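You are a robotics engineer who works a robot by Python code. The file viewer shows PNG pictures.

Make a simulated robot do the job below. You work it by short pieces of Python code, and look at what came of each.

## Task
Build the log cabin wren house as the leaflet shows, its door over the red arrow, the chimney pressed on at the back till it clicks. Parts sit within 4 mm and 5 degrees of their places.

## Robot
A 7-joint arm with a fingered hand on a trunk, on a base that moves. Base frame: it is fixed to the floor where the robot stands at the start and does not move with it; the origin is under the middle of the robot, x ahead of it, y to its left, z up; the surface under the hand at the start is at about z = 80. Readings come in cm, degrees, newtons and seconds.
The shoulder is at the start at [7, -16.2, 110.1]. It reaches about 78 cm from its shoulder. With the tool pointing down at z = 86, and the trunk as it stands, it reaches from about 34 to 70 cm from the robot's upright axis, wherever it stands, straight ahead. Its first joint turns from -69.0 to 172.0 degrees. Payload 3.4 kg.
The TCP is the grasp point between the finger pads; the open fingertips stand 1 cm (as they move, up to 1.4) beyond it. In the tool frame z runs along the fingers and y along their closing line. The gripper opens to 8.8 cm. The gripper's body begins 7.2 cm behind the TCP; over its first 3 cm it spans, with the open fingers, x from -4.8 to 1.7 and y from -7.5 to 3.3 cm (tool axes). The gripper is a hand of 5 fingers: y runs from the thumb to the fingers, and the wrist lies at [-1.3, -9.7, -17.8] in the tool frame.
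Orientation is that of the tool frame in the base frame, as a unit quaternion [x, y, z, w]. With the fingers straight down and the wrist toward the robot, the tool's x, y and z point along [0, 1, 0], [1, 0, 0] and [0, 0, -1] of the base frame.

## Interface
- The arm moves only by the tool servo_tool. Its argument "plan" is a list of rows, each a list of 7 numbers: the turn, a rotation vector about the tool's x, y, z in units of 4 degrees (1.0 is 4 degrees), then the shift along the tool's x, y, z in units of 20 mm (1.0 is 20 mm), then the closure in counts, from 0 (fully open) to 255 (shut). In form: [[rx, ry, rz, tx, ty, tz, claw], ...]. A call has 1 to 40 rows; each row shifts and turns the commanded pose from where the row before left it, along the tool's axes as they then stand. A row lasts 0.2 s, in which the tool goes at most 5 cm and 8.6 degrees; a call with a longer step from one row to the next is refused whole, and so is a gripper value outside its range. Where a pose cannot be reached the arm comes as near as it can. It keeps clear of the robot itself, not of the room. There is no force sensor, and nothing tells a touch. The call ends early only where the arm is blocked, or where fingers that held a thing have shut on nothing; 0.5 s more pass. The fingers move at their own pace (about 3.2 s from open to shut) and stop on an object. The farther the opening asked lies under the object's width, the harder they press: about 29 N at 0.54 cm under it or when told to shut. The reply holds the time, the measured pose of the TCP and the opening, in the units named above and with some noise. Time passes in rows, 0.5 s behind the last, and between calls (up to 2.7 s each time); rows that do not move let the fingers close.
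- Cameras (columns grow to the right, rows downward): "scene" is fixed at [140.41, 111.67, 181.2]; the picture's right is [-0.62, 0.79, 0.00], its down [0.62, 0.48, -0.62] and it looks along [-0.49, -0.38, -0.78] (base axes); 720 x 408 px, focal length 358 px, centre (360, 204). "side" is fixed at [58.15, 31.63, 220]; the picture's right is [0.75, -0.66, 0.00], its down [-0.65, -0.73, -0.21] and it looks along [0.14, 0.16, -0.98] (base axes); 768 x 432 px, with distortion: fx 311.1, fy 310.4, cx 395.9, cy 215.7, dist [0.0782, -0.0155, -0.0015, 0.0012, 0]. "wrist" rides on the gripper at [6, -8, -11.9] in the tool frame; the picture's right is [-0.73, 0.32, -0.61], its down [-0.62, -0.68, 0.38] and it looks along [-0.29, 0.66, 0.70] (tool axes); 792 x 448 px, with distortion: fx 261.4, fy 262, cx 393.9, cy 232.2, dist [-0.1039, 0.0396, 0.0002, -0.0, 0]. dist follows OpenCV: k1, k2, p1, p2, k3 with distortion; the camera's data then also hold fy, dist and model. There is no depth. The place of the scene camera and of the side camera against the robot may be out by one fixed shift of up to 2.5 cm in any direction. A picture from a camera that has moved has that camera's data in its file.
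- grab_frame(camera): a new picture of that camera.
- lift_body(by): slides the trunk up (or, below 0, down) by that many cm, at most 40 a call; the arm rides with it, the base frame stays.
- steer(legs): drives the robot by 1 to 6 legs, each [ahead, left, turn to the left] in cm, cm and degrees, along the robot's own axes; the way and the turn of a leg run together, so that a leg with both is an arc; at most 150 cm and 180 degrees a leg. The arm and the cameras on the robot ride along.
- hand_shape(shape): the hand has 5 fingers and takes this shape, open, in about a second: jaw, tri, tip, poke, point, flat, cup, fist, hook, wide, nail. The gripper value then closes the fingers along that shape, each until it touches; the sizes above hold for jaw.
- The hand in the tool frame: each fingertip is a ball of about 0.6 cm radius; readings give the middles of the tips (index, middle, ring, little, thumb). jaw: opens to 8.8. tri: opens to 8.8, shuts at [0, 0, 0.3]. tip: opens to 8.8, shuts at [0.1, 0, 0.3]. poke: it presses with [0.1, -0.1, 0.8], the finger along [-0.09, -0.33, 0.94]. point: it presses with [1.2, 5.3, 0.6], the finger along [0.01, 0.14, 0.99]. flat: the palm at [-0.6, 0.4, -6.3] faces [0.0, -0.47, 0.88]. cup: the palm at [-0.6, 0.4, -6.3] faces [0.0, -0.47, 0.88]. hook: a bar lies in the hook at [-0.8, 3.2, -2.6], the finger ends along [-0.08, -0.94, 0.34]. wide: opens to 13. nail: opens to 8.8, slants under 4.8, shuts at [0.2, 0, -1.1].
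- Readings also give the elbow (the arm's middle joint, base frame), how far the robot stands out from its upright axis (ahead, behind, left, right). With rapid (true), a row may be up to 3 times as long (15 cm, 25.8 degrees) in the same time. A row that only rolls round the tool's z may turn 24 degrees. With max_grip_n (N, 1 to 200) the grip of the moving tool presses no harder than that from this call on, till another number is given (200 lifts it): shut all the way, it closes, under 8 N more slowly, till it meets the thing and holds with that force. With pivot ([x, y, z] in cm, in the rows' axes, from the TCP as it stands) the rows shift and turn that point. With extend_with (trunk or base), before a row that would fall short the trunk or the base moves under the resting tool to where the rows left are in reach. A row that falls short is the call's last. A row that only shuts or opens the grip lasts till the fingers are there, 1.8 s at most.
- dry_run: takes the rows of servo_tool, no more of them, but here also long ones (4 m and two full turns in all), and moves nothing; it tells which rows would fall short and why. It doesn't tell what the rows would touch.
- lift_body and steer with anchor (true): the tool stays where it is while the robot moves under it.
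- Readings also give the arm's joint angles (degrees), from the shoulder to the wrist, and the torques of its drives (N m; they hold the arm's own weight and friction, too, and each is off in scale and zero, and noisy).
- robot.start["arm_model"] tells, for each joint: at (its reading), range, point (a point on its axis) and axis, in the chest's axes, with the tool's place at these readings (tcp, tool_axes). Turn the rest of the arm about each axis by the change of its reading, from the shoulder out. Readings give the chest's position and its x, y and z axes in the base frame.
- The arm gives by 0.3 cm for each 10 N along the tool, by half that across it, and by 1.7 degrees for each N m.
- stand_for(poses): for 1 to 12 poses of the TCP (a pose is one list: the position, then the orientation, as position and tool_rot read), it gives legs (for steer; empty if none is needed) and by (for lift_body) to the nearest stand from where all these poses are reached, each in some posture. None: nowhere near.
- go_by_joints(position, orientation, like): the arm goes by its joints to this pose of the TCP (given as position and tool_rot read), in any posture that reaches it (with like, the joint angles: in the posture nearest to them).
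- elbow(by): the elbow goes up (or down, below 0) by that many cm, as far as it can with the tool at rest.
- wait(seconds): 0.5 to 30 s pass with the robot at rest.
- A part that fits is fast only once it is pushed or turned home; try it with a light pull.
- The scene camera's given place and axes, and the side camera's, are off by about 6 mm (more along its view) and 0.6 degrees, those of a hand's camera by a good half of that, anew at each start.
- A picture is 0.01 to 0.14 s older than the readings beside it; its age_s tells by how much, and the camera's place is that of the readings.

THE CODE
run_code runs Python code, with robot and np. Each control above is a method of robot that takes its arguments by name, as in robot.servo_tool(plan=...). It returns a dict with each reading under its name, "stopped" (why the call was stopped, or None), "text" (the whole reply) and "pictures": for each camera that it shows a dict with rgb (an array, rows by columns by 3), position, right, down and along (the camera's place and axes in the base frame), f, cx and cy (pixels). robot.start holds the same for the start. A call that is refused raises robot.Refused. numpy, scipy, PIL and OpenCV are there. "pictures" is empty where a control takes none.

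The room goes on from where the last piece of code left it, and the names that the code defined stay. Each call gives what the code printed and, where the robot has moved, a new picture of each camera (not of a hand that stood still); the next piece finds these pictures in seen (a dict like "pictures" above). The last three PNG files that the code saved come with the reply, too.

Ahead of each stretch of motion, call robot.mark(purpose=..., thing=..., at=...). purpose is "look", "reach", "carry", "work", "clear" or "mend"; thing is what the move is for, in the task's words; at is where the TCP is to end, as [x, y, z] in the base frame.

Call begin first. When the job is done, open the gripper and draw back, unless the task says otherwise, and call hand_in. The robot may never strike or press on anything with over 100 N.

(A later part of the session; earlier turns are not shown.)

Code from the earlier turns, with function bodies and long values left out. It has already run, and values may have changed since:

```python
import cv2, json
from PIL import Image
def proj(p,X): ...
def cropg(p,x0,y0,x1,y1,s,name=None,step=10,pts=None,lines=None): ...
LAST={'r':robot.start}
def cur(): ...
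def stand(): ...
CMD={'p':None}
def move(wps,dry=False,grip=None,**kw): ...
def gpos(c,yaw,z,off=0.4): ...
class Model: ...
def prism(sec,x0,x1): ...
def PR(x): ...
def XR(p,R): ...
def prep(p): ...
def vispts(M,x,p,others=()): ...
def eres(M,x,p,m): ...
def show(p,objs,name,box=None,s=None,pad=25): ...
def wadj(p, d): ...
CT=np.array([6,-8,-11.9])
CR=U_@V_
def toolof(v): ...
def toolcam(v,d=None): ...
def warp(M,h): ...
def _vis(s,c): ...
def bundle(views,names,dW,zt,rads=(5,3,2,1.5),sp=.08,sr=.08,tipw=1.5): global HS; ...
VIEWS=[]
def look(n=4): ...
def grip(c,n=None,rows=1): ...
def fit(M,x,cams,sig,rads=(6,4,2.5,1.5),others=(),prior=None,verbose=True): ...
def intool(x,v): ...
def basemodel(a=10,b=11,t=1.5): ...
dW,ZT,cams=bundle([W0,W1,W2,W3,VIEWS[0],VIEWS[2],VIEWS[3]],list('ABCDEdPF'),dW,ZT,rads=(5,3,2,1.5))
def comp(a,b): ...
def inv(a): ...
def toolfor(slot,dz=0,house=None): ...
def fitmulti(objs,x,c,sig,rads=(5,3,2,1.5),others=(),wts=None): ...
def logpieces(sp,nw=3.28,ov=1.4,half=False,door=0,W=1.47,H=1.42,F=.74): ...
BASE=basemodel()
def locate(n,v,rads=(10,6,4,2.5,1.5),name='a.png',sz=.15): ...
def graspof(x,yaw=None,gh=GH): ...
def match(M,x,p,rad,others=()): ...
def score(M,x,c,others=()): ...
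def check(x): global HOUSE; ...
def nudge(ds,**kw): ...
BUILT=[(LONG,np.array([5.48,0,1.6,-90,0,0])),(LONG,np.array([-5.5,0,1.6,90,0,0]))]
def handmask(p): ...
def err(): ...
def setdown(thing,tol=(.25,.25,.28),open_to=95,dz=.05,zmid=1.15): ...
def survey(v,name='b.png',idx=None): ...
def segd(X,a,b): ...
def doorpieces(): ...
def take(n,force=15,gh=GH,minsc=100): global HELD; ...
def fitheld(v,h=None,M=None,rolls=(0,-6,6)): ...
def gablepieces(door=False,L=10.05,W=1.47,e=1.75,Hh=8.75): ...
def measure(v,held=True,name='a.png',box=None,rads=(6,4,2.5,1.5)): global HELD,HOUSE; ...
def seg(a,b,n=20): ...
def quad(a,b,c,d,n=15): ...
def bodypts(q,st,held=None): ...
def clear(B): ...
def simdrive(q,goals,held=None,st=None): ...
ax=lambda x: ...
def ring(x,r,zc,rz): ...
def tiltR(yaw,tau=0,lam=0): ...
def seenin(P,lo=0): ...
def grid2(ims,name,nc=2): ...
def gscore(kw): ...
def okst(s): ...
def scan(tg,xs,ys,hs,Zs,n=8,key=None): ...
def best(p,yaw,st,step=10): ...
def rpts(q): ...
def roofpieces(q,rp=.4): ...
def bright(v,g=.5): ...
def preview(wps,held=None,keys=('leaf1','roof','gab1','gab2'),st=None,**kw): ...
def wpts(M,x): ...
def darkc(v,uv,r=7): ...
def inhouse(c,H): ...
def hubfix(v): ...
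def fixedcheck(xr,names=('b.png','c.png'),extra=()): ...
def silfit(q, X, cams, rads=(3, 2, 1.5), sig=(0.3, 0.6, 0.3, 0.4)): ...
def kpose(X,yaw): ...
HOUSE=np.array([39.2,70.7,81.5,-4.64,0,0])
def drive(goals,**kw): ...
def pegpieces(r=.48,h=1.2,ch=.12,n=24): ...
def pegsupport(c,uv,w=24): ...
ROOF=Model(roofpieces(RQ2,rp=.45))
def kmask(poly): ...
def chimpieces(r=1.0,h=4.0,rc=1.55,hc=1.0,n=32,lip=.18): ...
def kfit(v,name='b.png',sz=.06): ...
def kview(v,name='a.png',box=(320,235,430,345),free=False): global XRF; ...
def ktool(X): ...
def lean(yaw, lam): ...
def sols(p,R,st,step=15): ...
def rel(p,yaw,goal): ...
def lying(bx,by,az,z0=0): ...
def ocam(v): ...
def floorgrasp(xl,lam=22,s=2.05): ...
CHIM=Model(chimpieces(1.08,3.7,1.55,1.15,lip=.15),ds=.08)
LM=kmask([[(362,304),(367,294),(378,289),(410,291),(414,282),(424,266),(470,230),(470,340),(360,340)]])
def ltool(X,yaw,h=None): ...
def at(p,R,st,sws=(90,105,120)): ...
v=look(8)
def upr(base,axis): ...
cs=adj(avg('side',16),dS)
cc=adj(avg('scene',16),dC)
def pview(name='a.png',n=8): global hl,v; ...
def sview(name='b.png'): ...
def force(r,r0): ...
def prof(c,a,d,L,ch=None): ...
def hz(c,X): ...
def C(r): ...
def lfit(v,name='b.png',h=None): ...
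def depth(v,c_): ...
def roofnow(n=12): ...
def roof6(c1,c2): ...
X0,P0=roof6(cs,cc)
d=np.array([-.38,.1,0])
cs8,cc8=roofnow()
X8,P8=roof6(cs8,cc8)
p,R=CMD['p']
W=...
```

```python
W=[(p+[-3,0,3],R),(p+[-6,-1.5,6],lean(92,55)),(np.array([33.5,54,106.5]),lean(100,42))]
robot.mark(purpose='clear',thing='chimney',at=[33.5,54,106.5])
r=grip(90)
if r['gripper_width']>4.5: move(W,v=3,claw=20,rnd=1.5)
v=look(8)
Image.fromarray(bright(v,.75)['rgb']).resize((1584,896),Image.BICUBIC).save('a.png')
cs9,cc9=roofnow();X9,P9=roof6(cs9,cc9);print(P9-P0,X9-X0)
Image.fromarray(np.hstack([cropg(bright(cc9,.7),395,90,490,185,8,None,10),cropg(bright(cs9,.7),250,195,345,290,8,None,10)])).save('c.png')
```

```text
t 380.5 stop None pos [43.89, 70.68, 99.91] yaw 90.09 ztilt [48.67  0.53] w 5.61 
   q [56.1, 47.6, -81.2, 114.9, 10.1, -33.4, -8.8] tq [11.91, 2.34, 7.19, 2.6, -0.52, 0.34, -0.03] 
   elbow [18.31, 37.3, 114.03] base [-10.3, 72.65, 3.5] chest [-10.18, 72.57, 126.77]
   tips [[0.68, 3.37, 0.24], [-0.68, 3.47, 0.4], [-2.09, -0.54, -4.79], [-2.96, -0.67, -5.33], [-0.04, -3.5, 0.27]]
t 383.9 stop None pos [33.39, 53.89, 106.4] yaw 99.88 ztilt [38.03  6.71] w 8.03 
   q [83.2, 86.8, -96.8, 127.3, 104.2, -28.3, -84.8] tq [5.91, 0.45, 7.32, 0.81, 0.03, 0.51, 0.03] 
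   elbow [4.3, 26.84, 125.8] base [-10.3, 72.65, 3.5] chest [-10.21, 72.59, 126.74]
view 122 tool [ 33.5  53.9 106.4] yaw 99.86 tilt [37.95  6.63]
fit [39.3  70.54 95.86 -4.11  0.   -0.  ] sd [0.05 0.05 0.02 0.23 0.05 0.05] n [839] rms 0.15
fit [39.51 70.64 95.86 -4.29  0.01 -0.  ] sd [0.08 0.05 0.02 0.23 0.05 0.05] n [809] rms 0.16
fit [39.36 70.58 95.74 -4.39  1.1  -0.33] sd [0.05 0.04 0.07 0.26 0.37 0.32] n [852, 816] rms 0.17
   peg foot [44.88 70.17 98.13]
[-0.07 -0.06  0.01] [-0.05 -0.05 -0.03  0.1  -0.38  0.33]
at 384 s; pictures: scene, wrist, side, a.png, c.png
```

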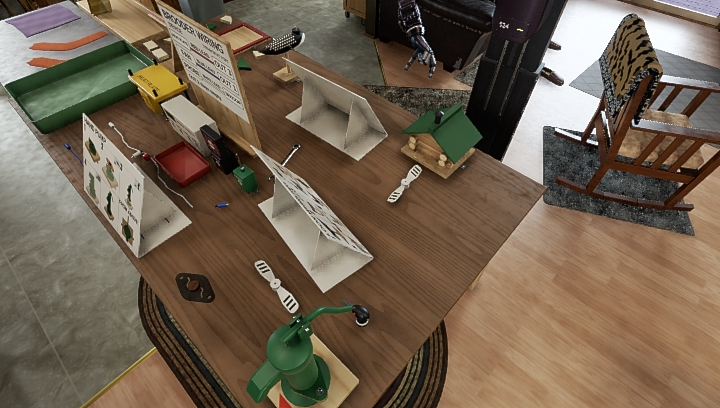

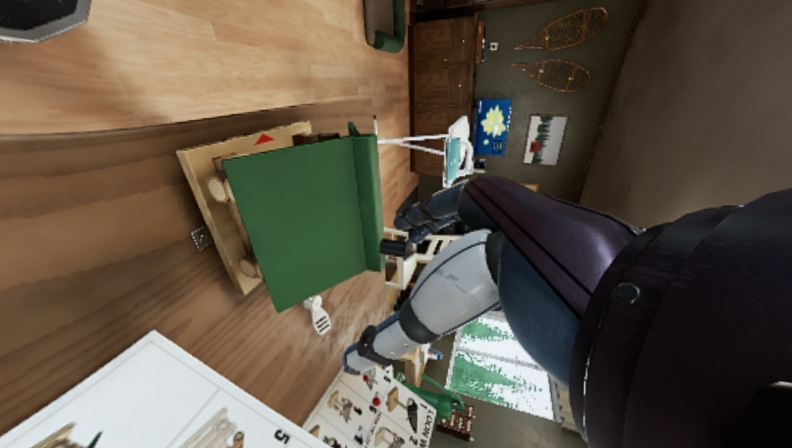

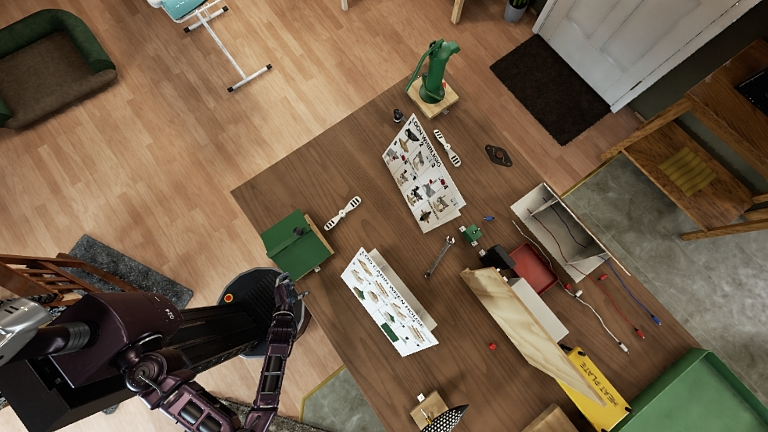

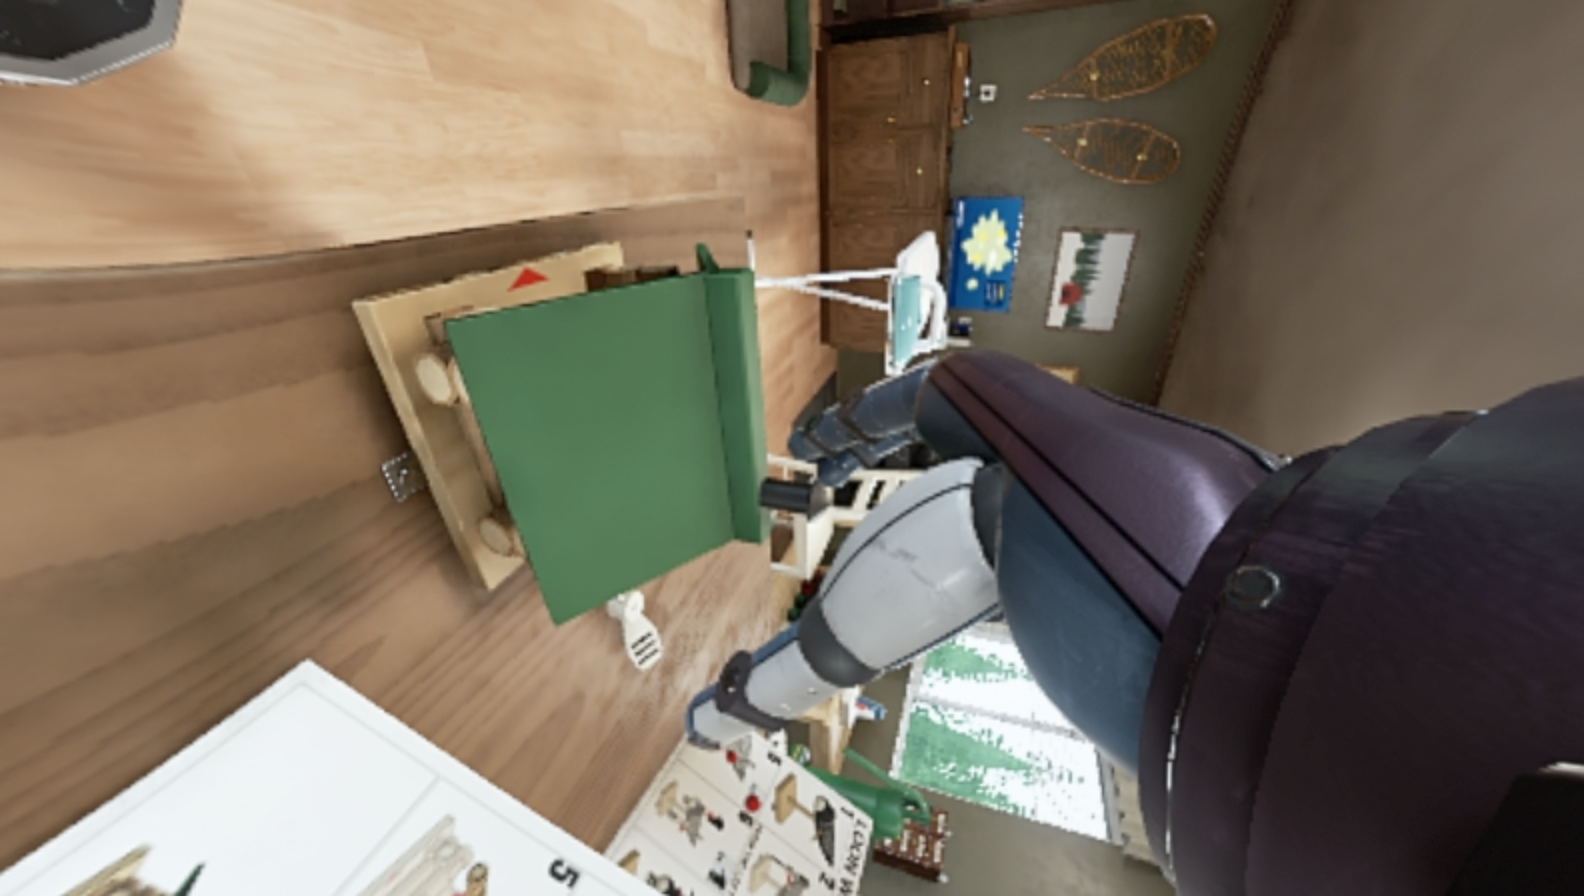

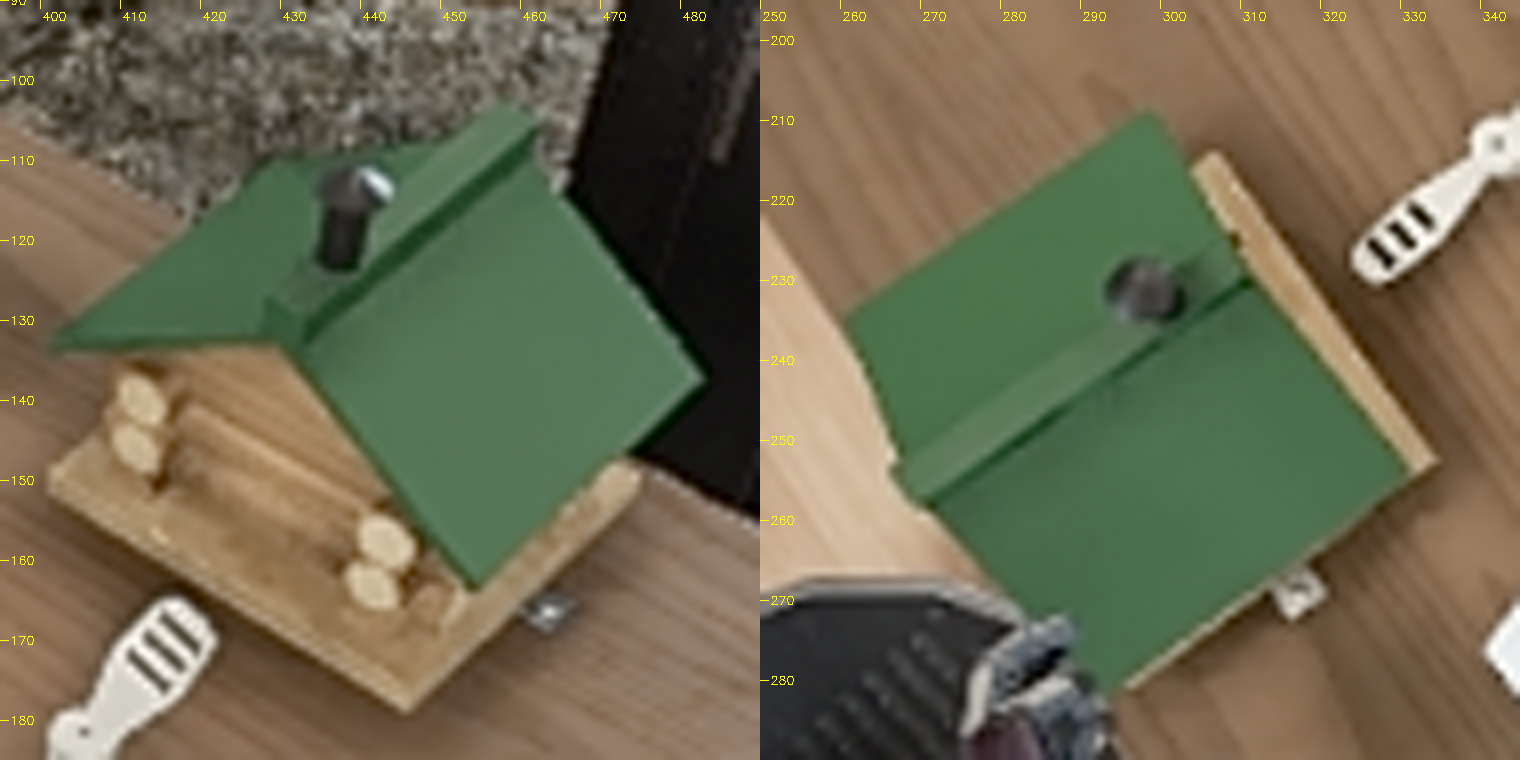

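```python
c=prep(wadj(v,dW));xr=comp(HOUSE,[.1,0,14.25,.1,0,0])
H=fitmulti([(BASE,np.zeros(6))]+BUILT[:10],HOUSE,c,[.5,.5,.3,.3,.15,.15],others=[(ROOF,xr)],rads=(5,3,2,1.5))
x=fit(ROOF,comp(H,[.1,0,14.25,.1,0,0]),c,[.5,.5,.3,1,.5,.5],rads=(5,3,2,1.5));print('wrist: roof in house',comp(inv(H),x))
k=fit(CHIM,comp(x,[5.48,0,2.5,0,0,0]),c,[.1,.1,.3,.01,3,3],rads=(3,2,1.5));print('chimney in roof',comp(inv(x),k))
show(bright(c,.75),[(ROOF,x),(CHIM,k)]+[(M,comp(H,o)) for M,o in [(BASE,np.zeros(6))]+BUILT[:10]],'a.png',pad=10)
cams=[inhouse(c,H)]
for c_ in (cs9,cc9):
    Hh=fitmulti([(BASE,np.zeros(6))]+BUILT[:10],HOUSE,c_,[.5,.5,.02,.1,.05,.05],others=[(ROOF,xr)],rads=(3,2,1.5));cams.append(inhouse(c_,Hh))
print('three cameras, roof in house');xj=fit(ROOF,[.1,0,14.25,.1,0,0],cams,[1,1,1,2,2,2],rads=(3,2,1.5))
print('chimney in house');kj=fit(CHIM,comp(xj,[5.48,0,2.5,0,0,0]),cams,[.5,.5,.5,.01,5,5],rads=(2,1.5))
S0=robot.start['pictures']
Image.fromarray(np.vstack([np.hstack([S0['side']['rgb'],cs9['rgb']]),np.hstack([cv2.resize(S0['scene']['rgb'],(768,435)),cv2.resize(cc9['rgb'],(768,435))])])).save('b.png')
cropg(cs9,335,240,445,362,10,'c.png',0)
print(LAST['r']['text'])
```

```text
house [39.2  70.72 81.3  -4.81 -0.03 -0.1 ] sd [0.02 0.04 0.06 0.08 0.12 0.13] n [483, 53, 70, 42, 34, 19, 20, 54, 6, 0, 0] rms 0.37
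fit [38.94 70.47 95.7  -4.58 -0.05 -0.04] sd [0.02 0.02 0.02 0.12 0.15 0.2 ] n [717] rms 0.33
wrist: roof in house [-0.22 -0.3  14.4   0.23 -0.02  0.06]
numpy/_core/fromnumeric.py:3860: RuntimeWarning: Mean of empty slice.
  return _methods._mean(a, axis=axis, dtype=dtype,
numpy/_core/_methods.py:144: RuntimeWarning: invalid value encountered in scalar divide
  ret = ret.dtype.type(ret / rcount)
fit [44.4  70.04 98.21 -4.58 -0.05 -0.04] sd [0.1  0.1  0.3  0.01 3.   3.  ] n [0] rms nan
chimney in roof [5.48 0.   2.5  0.   0.   0.  ]
house [39.12 70.62 81.5  -4.63 -0.    0.  ] sd [0.07 0.08 0.02 0.1  0.05 0.05] n [473, 0, 0, 13, 0, 0, 0, 0, 0, 0, 0] rms 0.15
house [39.09 70.6  81.5  -4.64  0.    0.  ] sd [0.07 0.06 0.02 0.1  0.05 0.05] n [501, 97, 21, 70, 61, 0, 80, 64, 84, 0, 66] rms 0.23
three cameras, roof in house
fit [-0.1  -0.15 14.28  0.05 -0.01  0.09] sd [0.02 0.02 0.02 0.11 0.14 0.18] n [725, 821, 821] rms 0.27
chimney in house
fit [ 5.63  0.03 16.83  0.05 -0.33 -0.48] sd [0.14 0.12 0.12 0.01 2.31 2.24] n [0, 194, 239] rms 0.16
time: 383.9
position: [33.39, 53.89, 106.4]
tool_rot: [-0.08, 0.929, 0.032, 0.36]
gripper_width: 8.03
shape: tri
fingertips: [[0.76, 4.57, 0.24], [-0.7, 4.68, 0.39], [-2.07, -0.57, -4.71], [-3.04, -0.69, -5.14], [-0.05, -4.69, 0.14]]
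joint angles: [83.2, 86.8, -96.8, 127.3, 104.2, -28.3, -84.8]
joint torques: [5.91, 0.45, 7.32, 0.81, 0.03, 0.51, 0.03]
elbow: [4.3, 26.84, 125.8]
joints allow a turn about the tool's z of: [20.0, -150.0]
trunk travel left (down, up): [-75.2, 18.8]
robot x, y, heading: [-10.3, 72.65, 3.5]
stands out: [44.1, 26.1, 26.1, 53.6]
chest position: [-10.21, 72.59, 126.74]
chest axes: [[0.998, 0.0626, -0.0001], [-0.0626, 0.998, 0.0022], [0.0003, -0.0022, 1.0]]
at 384 s; pictures: a.png, b.png, c.png
```

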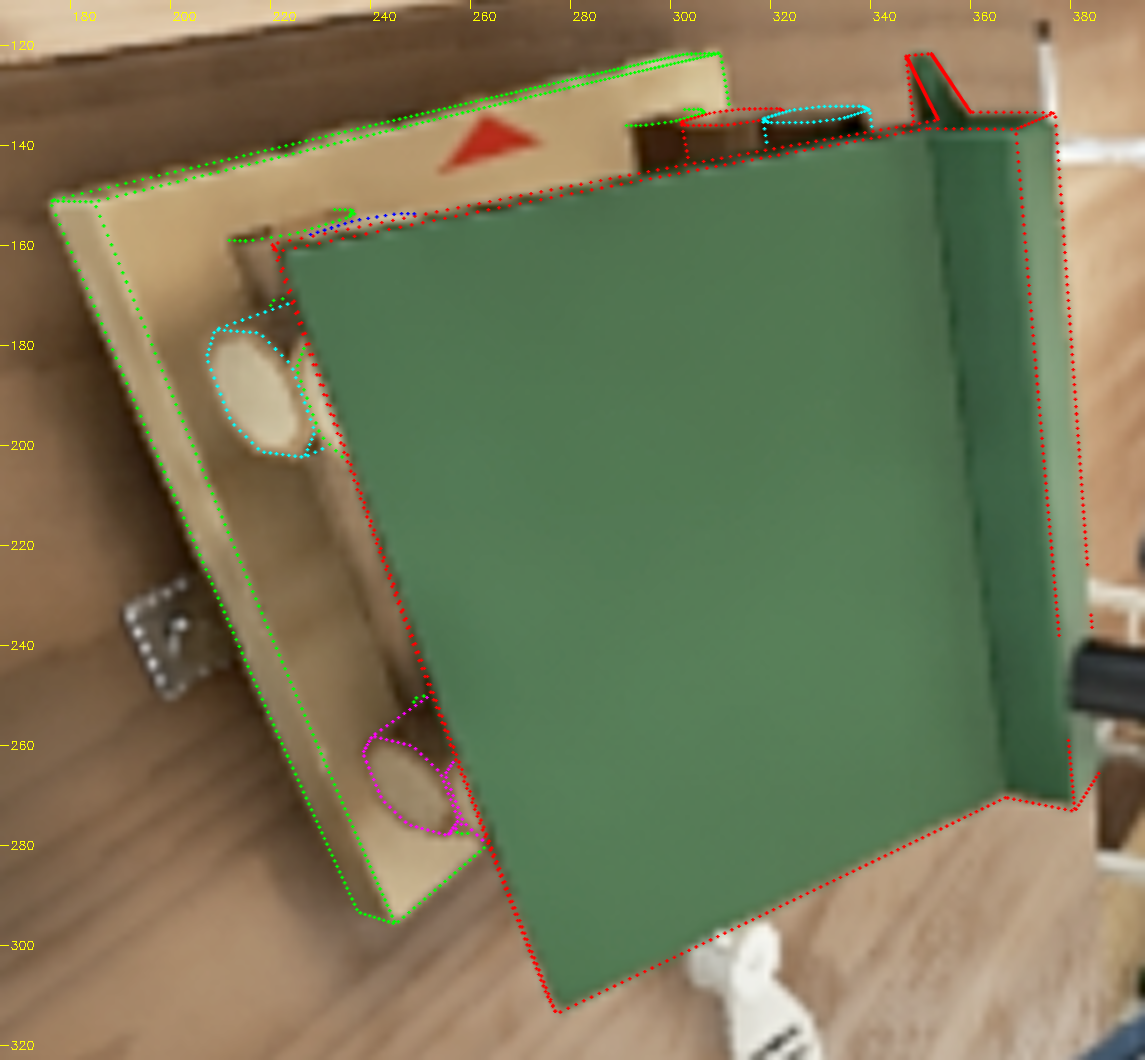

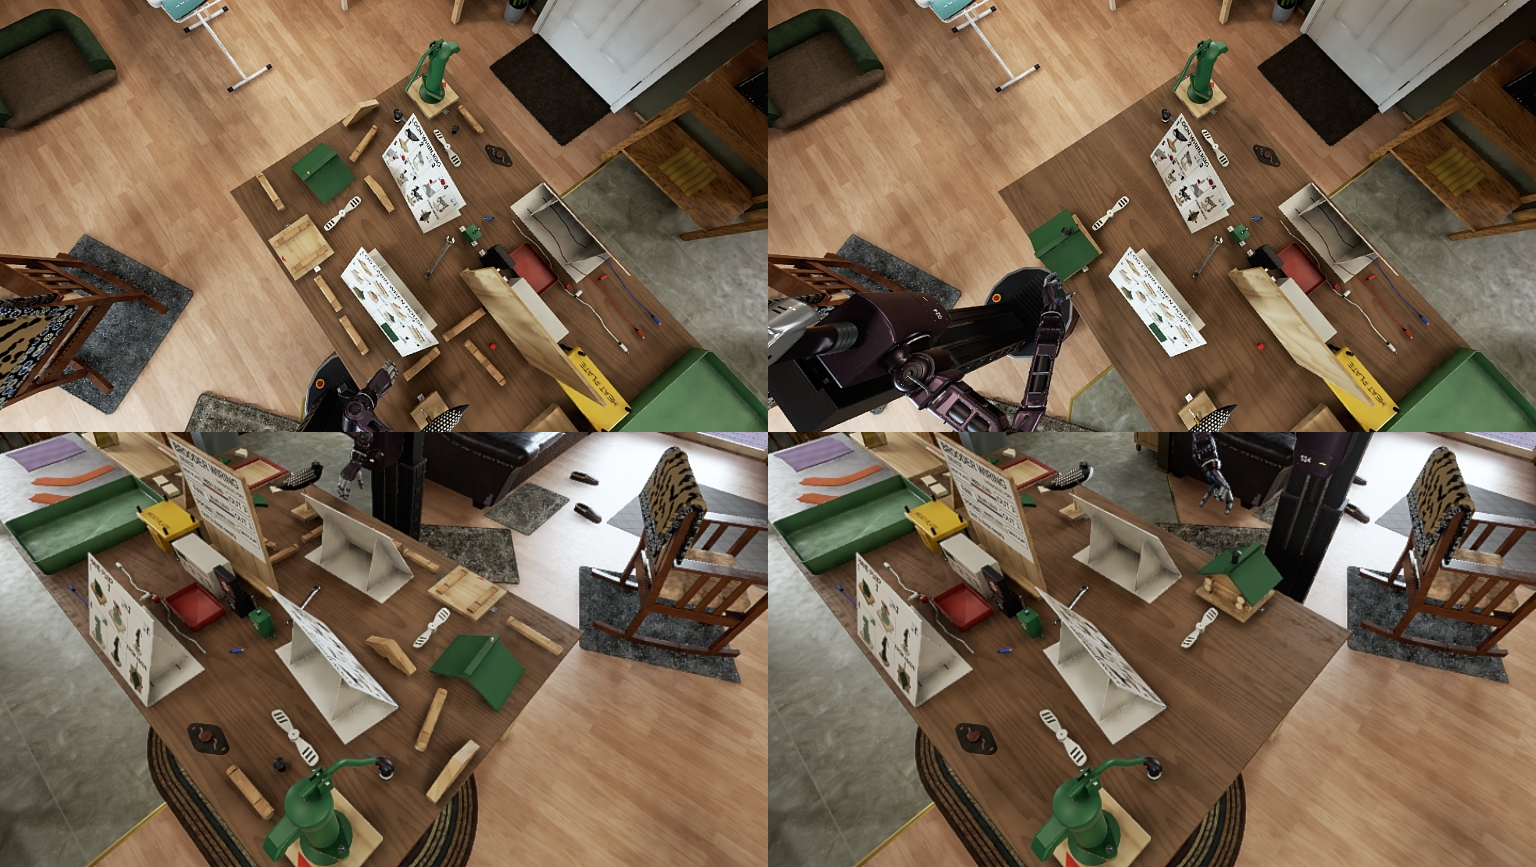

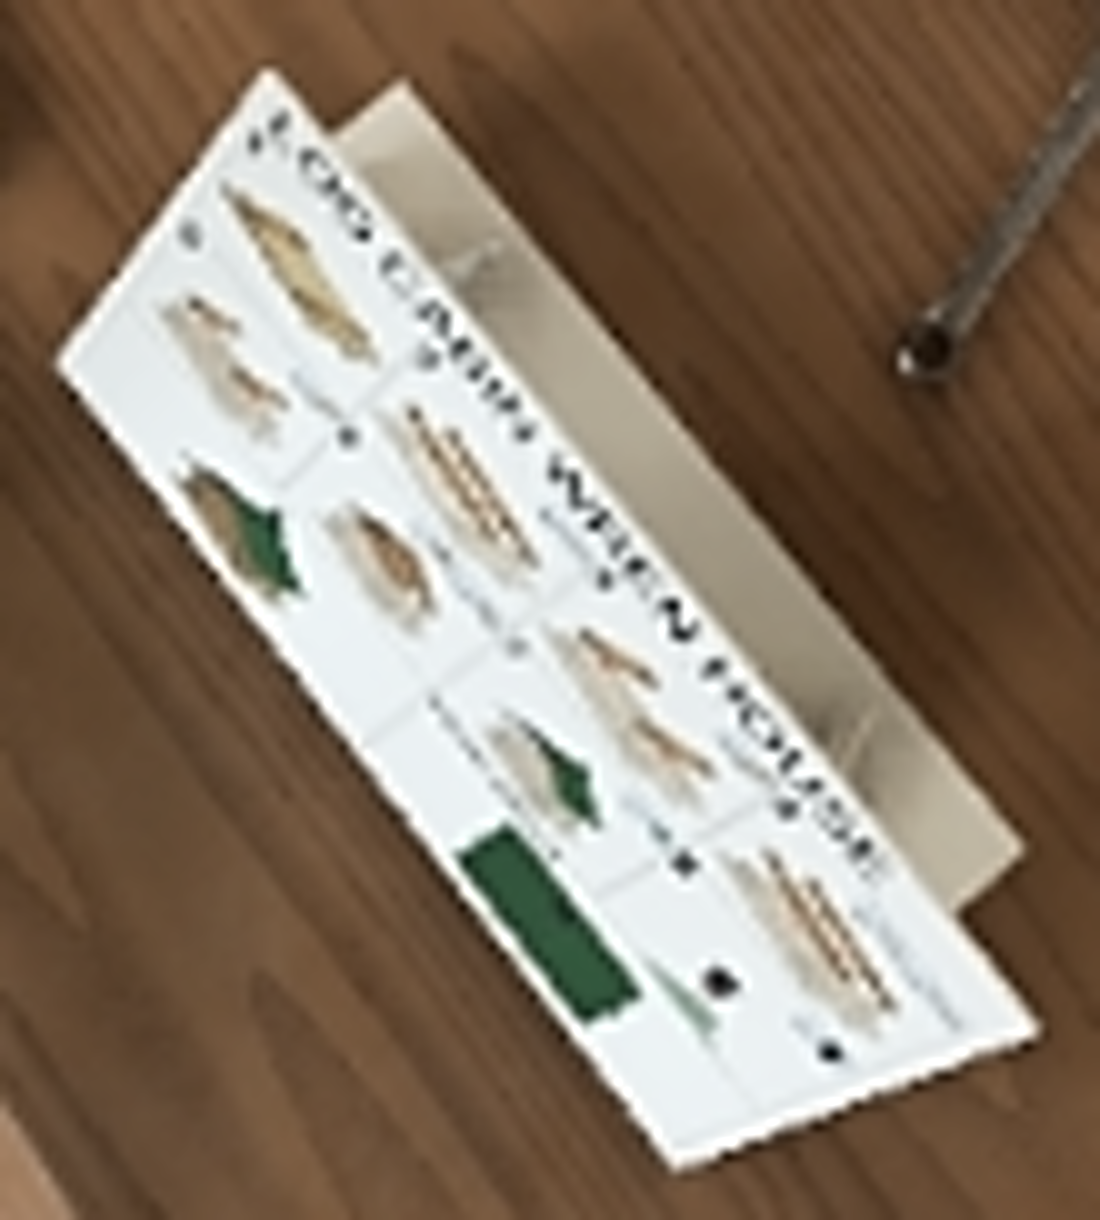

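```python
ims=[]
for i,guess in ((118,[0,0,0]),(119,[0,0,0]),(120,[.2,-.1,.25]),(121,[-.1,0,0])):
    c=dict(prep(wadj(VIEWS[i],dW)));m=np.ones_like(LM);
    c['m']=LM
    x0=np.r_[np.array([39.15,70.75,95.7])+guess,-4.3,-2 if i==120 else 0,0]
    k0=comp(x0,[5.48,0,2.5,0,0,0])
    x=fit(ROOF,x0,c,[.03,.3,.3,1,1,.5],rads=(7,5,3,2,1.5),others=[(CHIM,k0)])
    pf=PR(comp(x,[5.48,0,2.5,0,0,0]))[0];Rr=PR(x)[1]
    u=proj(c,[pf])[0]
    ims.append(cropg(bright(c,.5),u[0]-22,u[1]-28,u[0]+22,u[1]+46,11,None,10,lines=[(proj(c,pf+C(1.08)@Rr.T),(255,0,255))]))
h=min(a.shape[0] for a in ims)
Image.fromarray(np.hstack([a[:h] for a in ims])).save('a.png')
```

```text
fit [39.15 71.16 95.57 -5.38 -0.3  -0.9 ] sd [0.03 0.05 0.02 0.37 0.14 0.12] n [203] rms 0.34
fit [39.14 70.86 95.51 -5.56 -0.18 -0.65] sd [0.03 0.05 0.02 0.39 0.13 0.13] n [211] rms 0.40
fit [39.35 70.82 95.85 -6.15 -2.27 -0.75] sd [0.03 0.05 0.02 0.38 0.16 0.13] n [217] rms 0.44
fit [39.05 71.14 95.62 -5.   -0.56 -0.68] sd [0.03 0.05 0.02 0.38 0.13 0.12] n [209] rms 0.35
at 384 s; pictures: a.png
```

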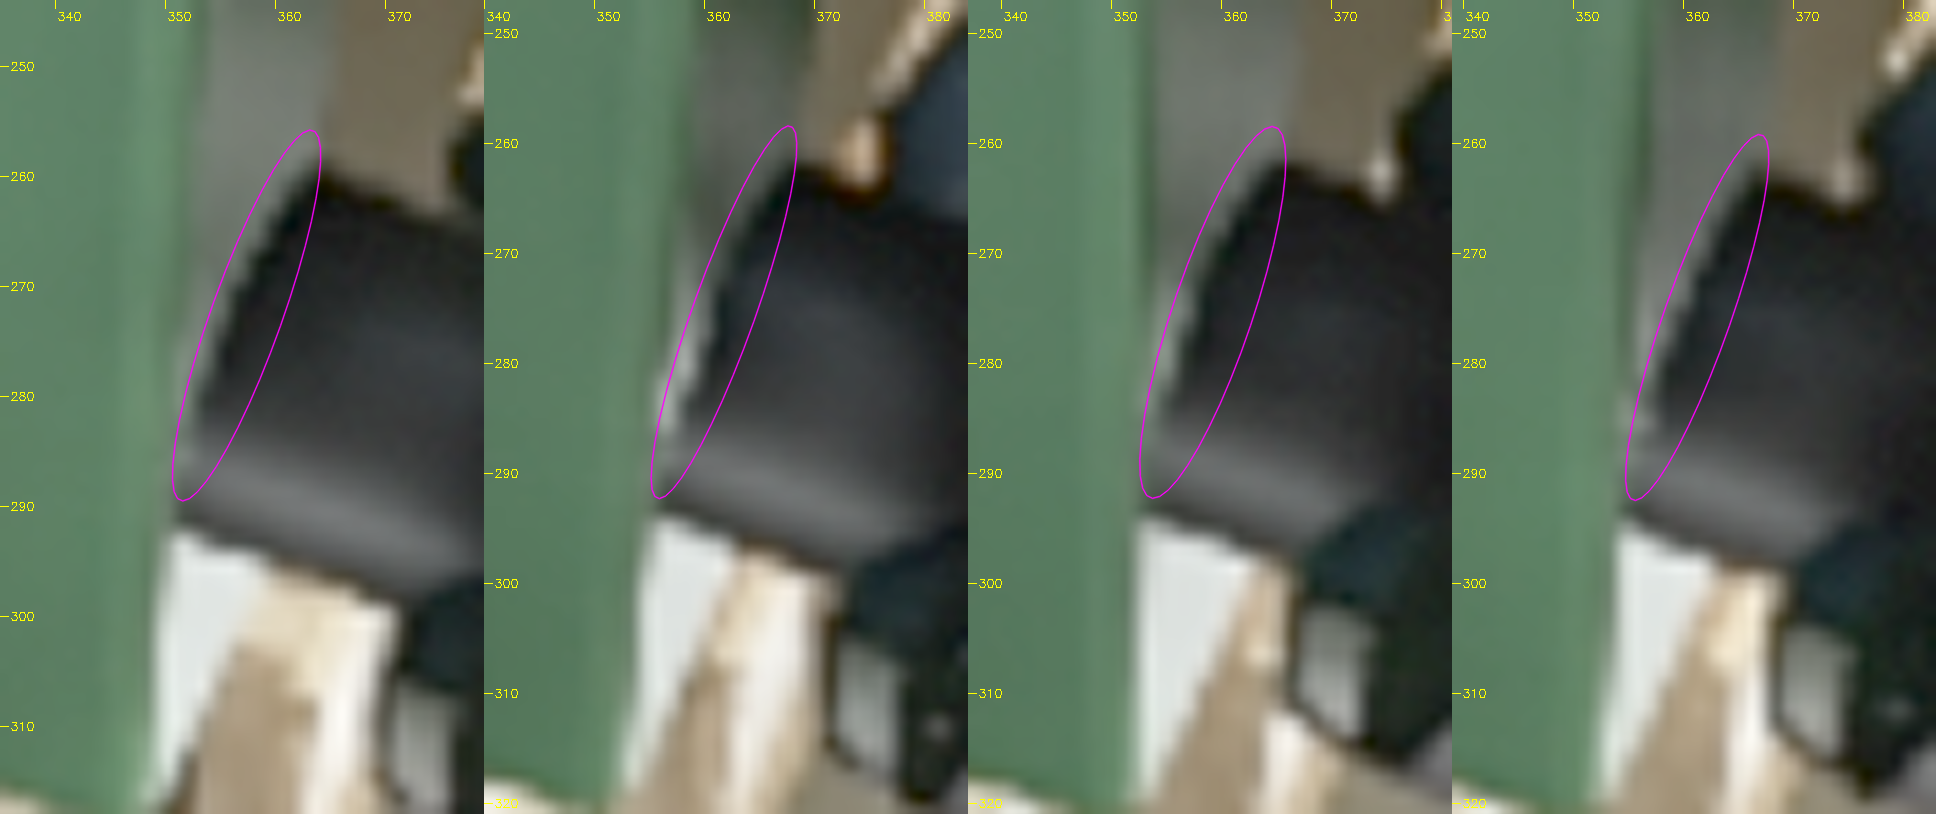

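Request:
hand_in()

```text
Handed in.
```

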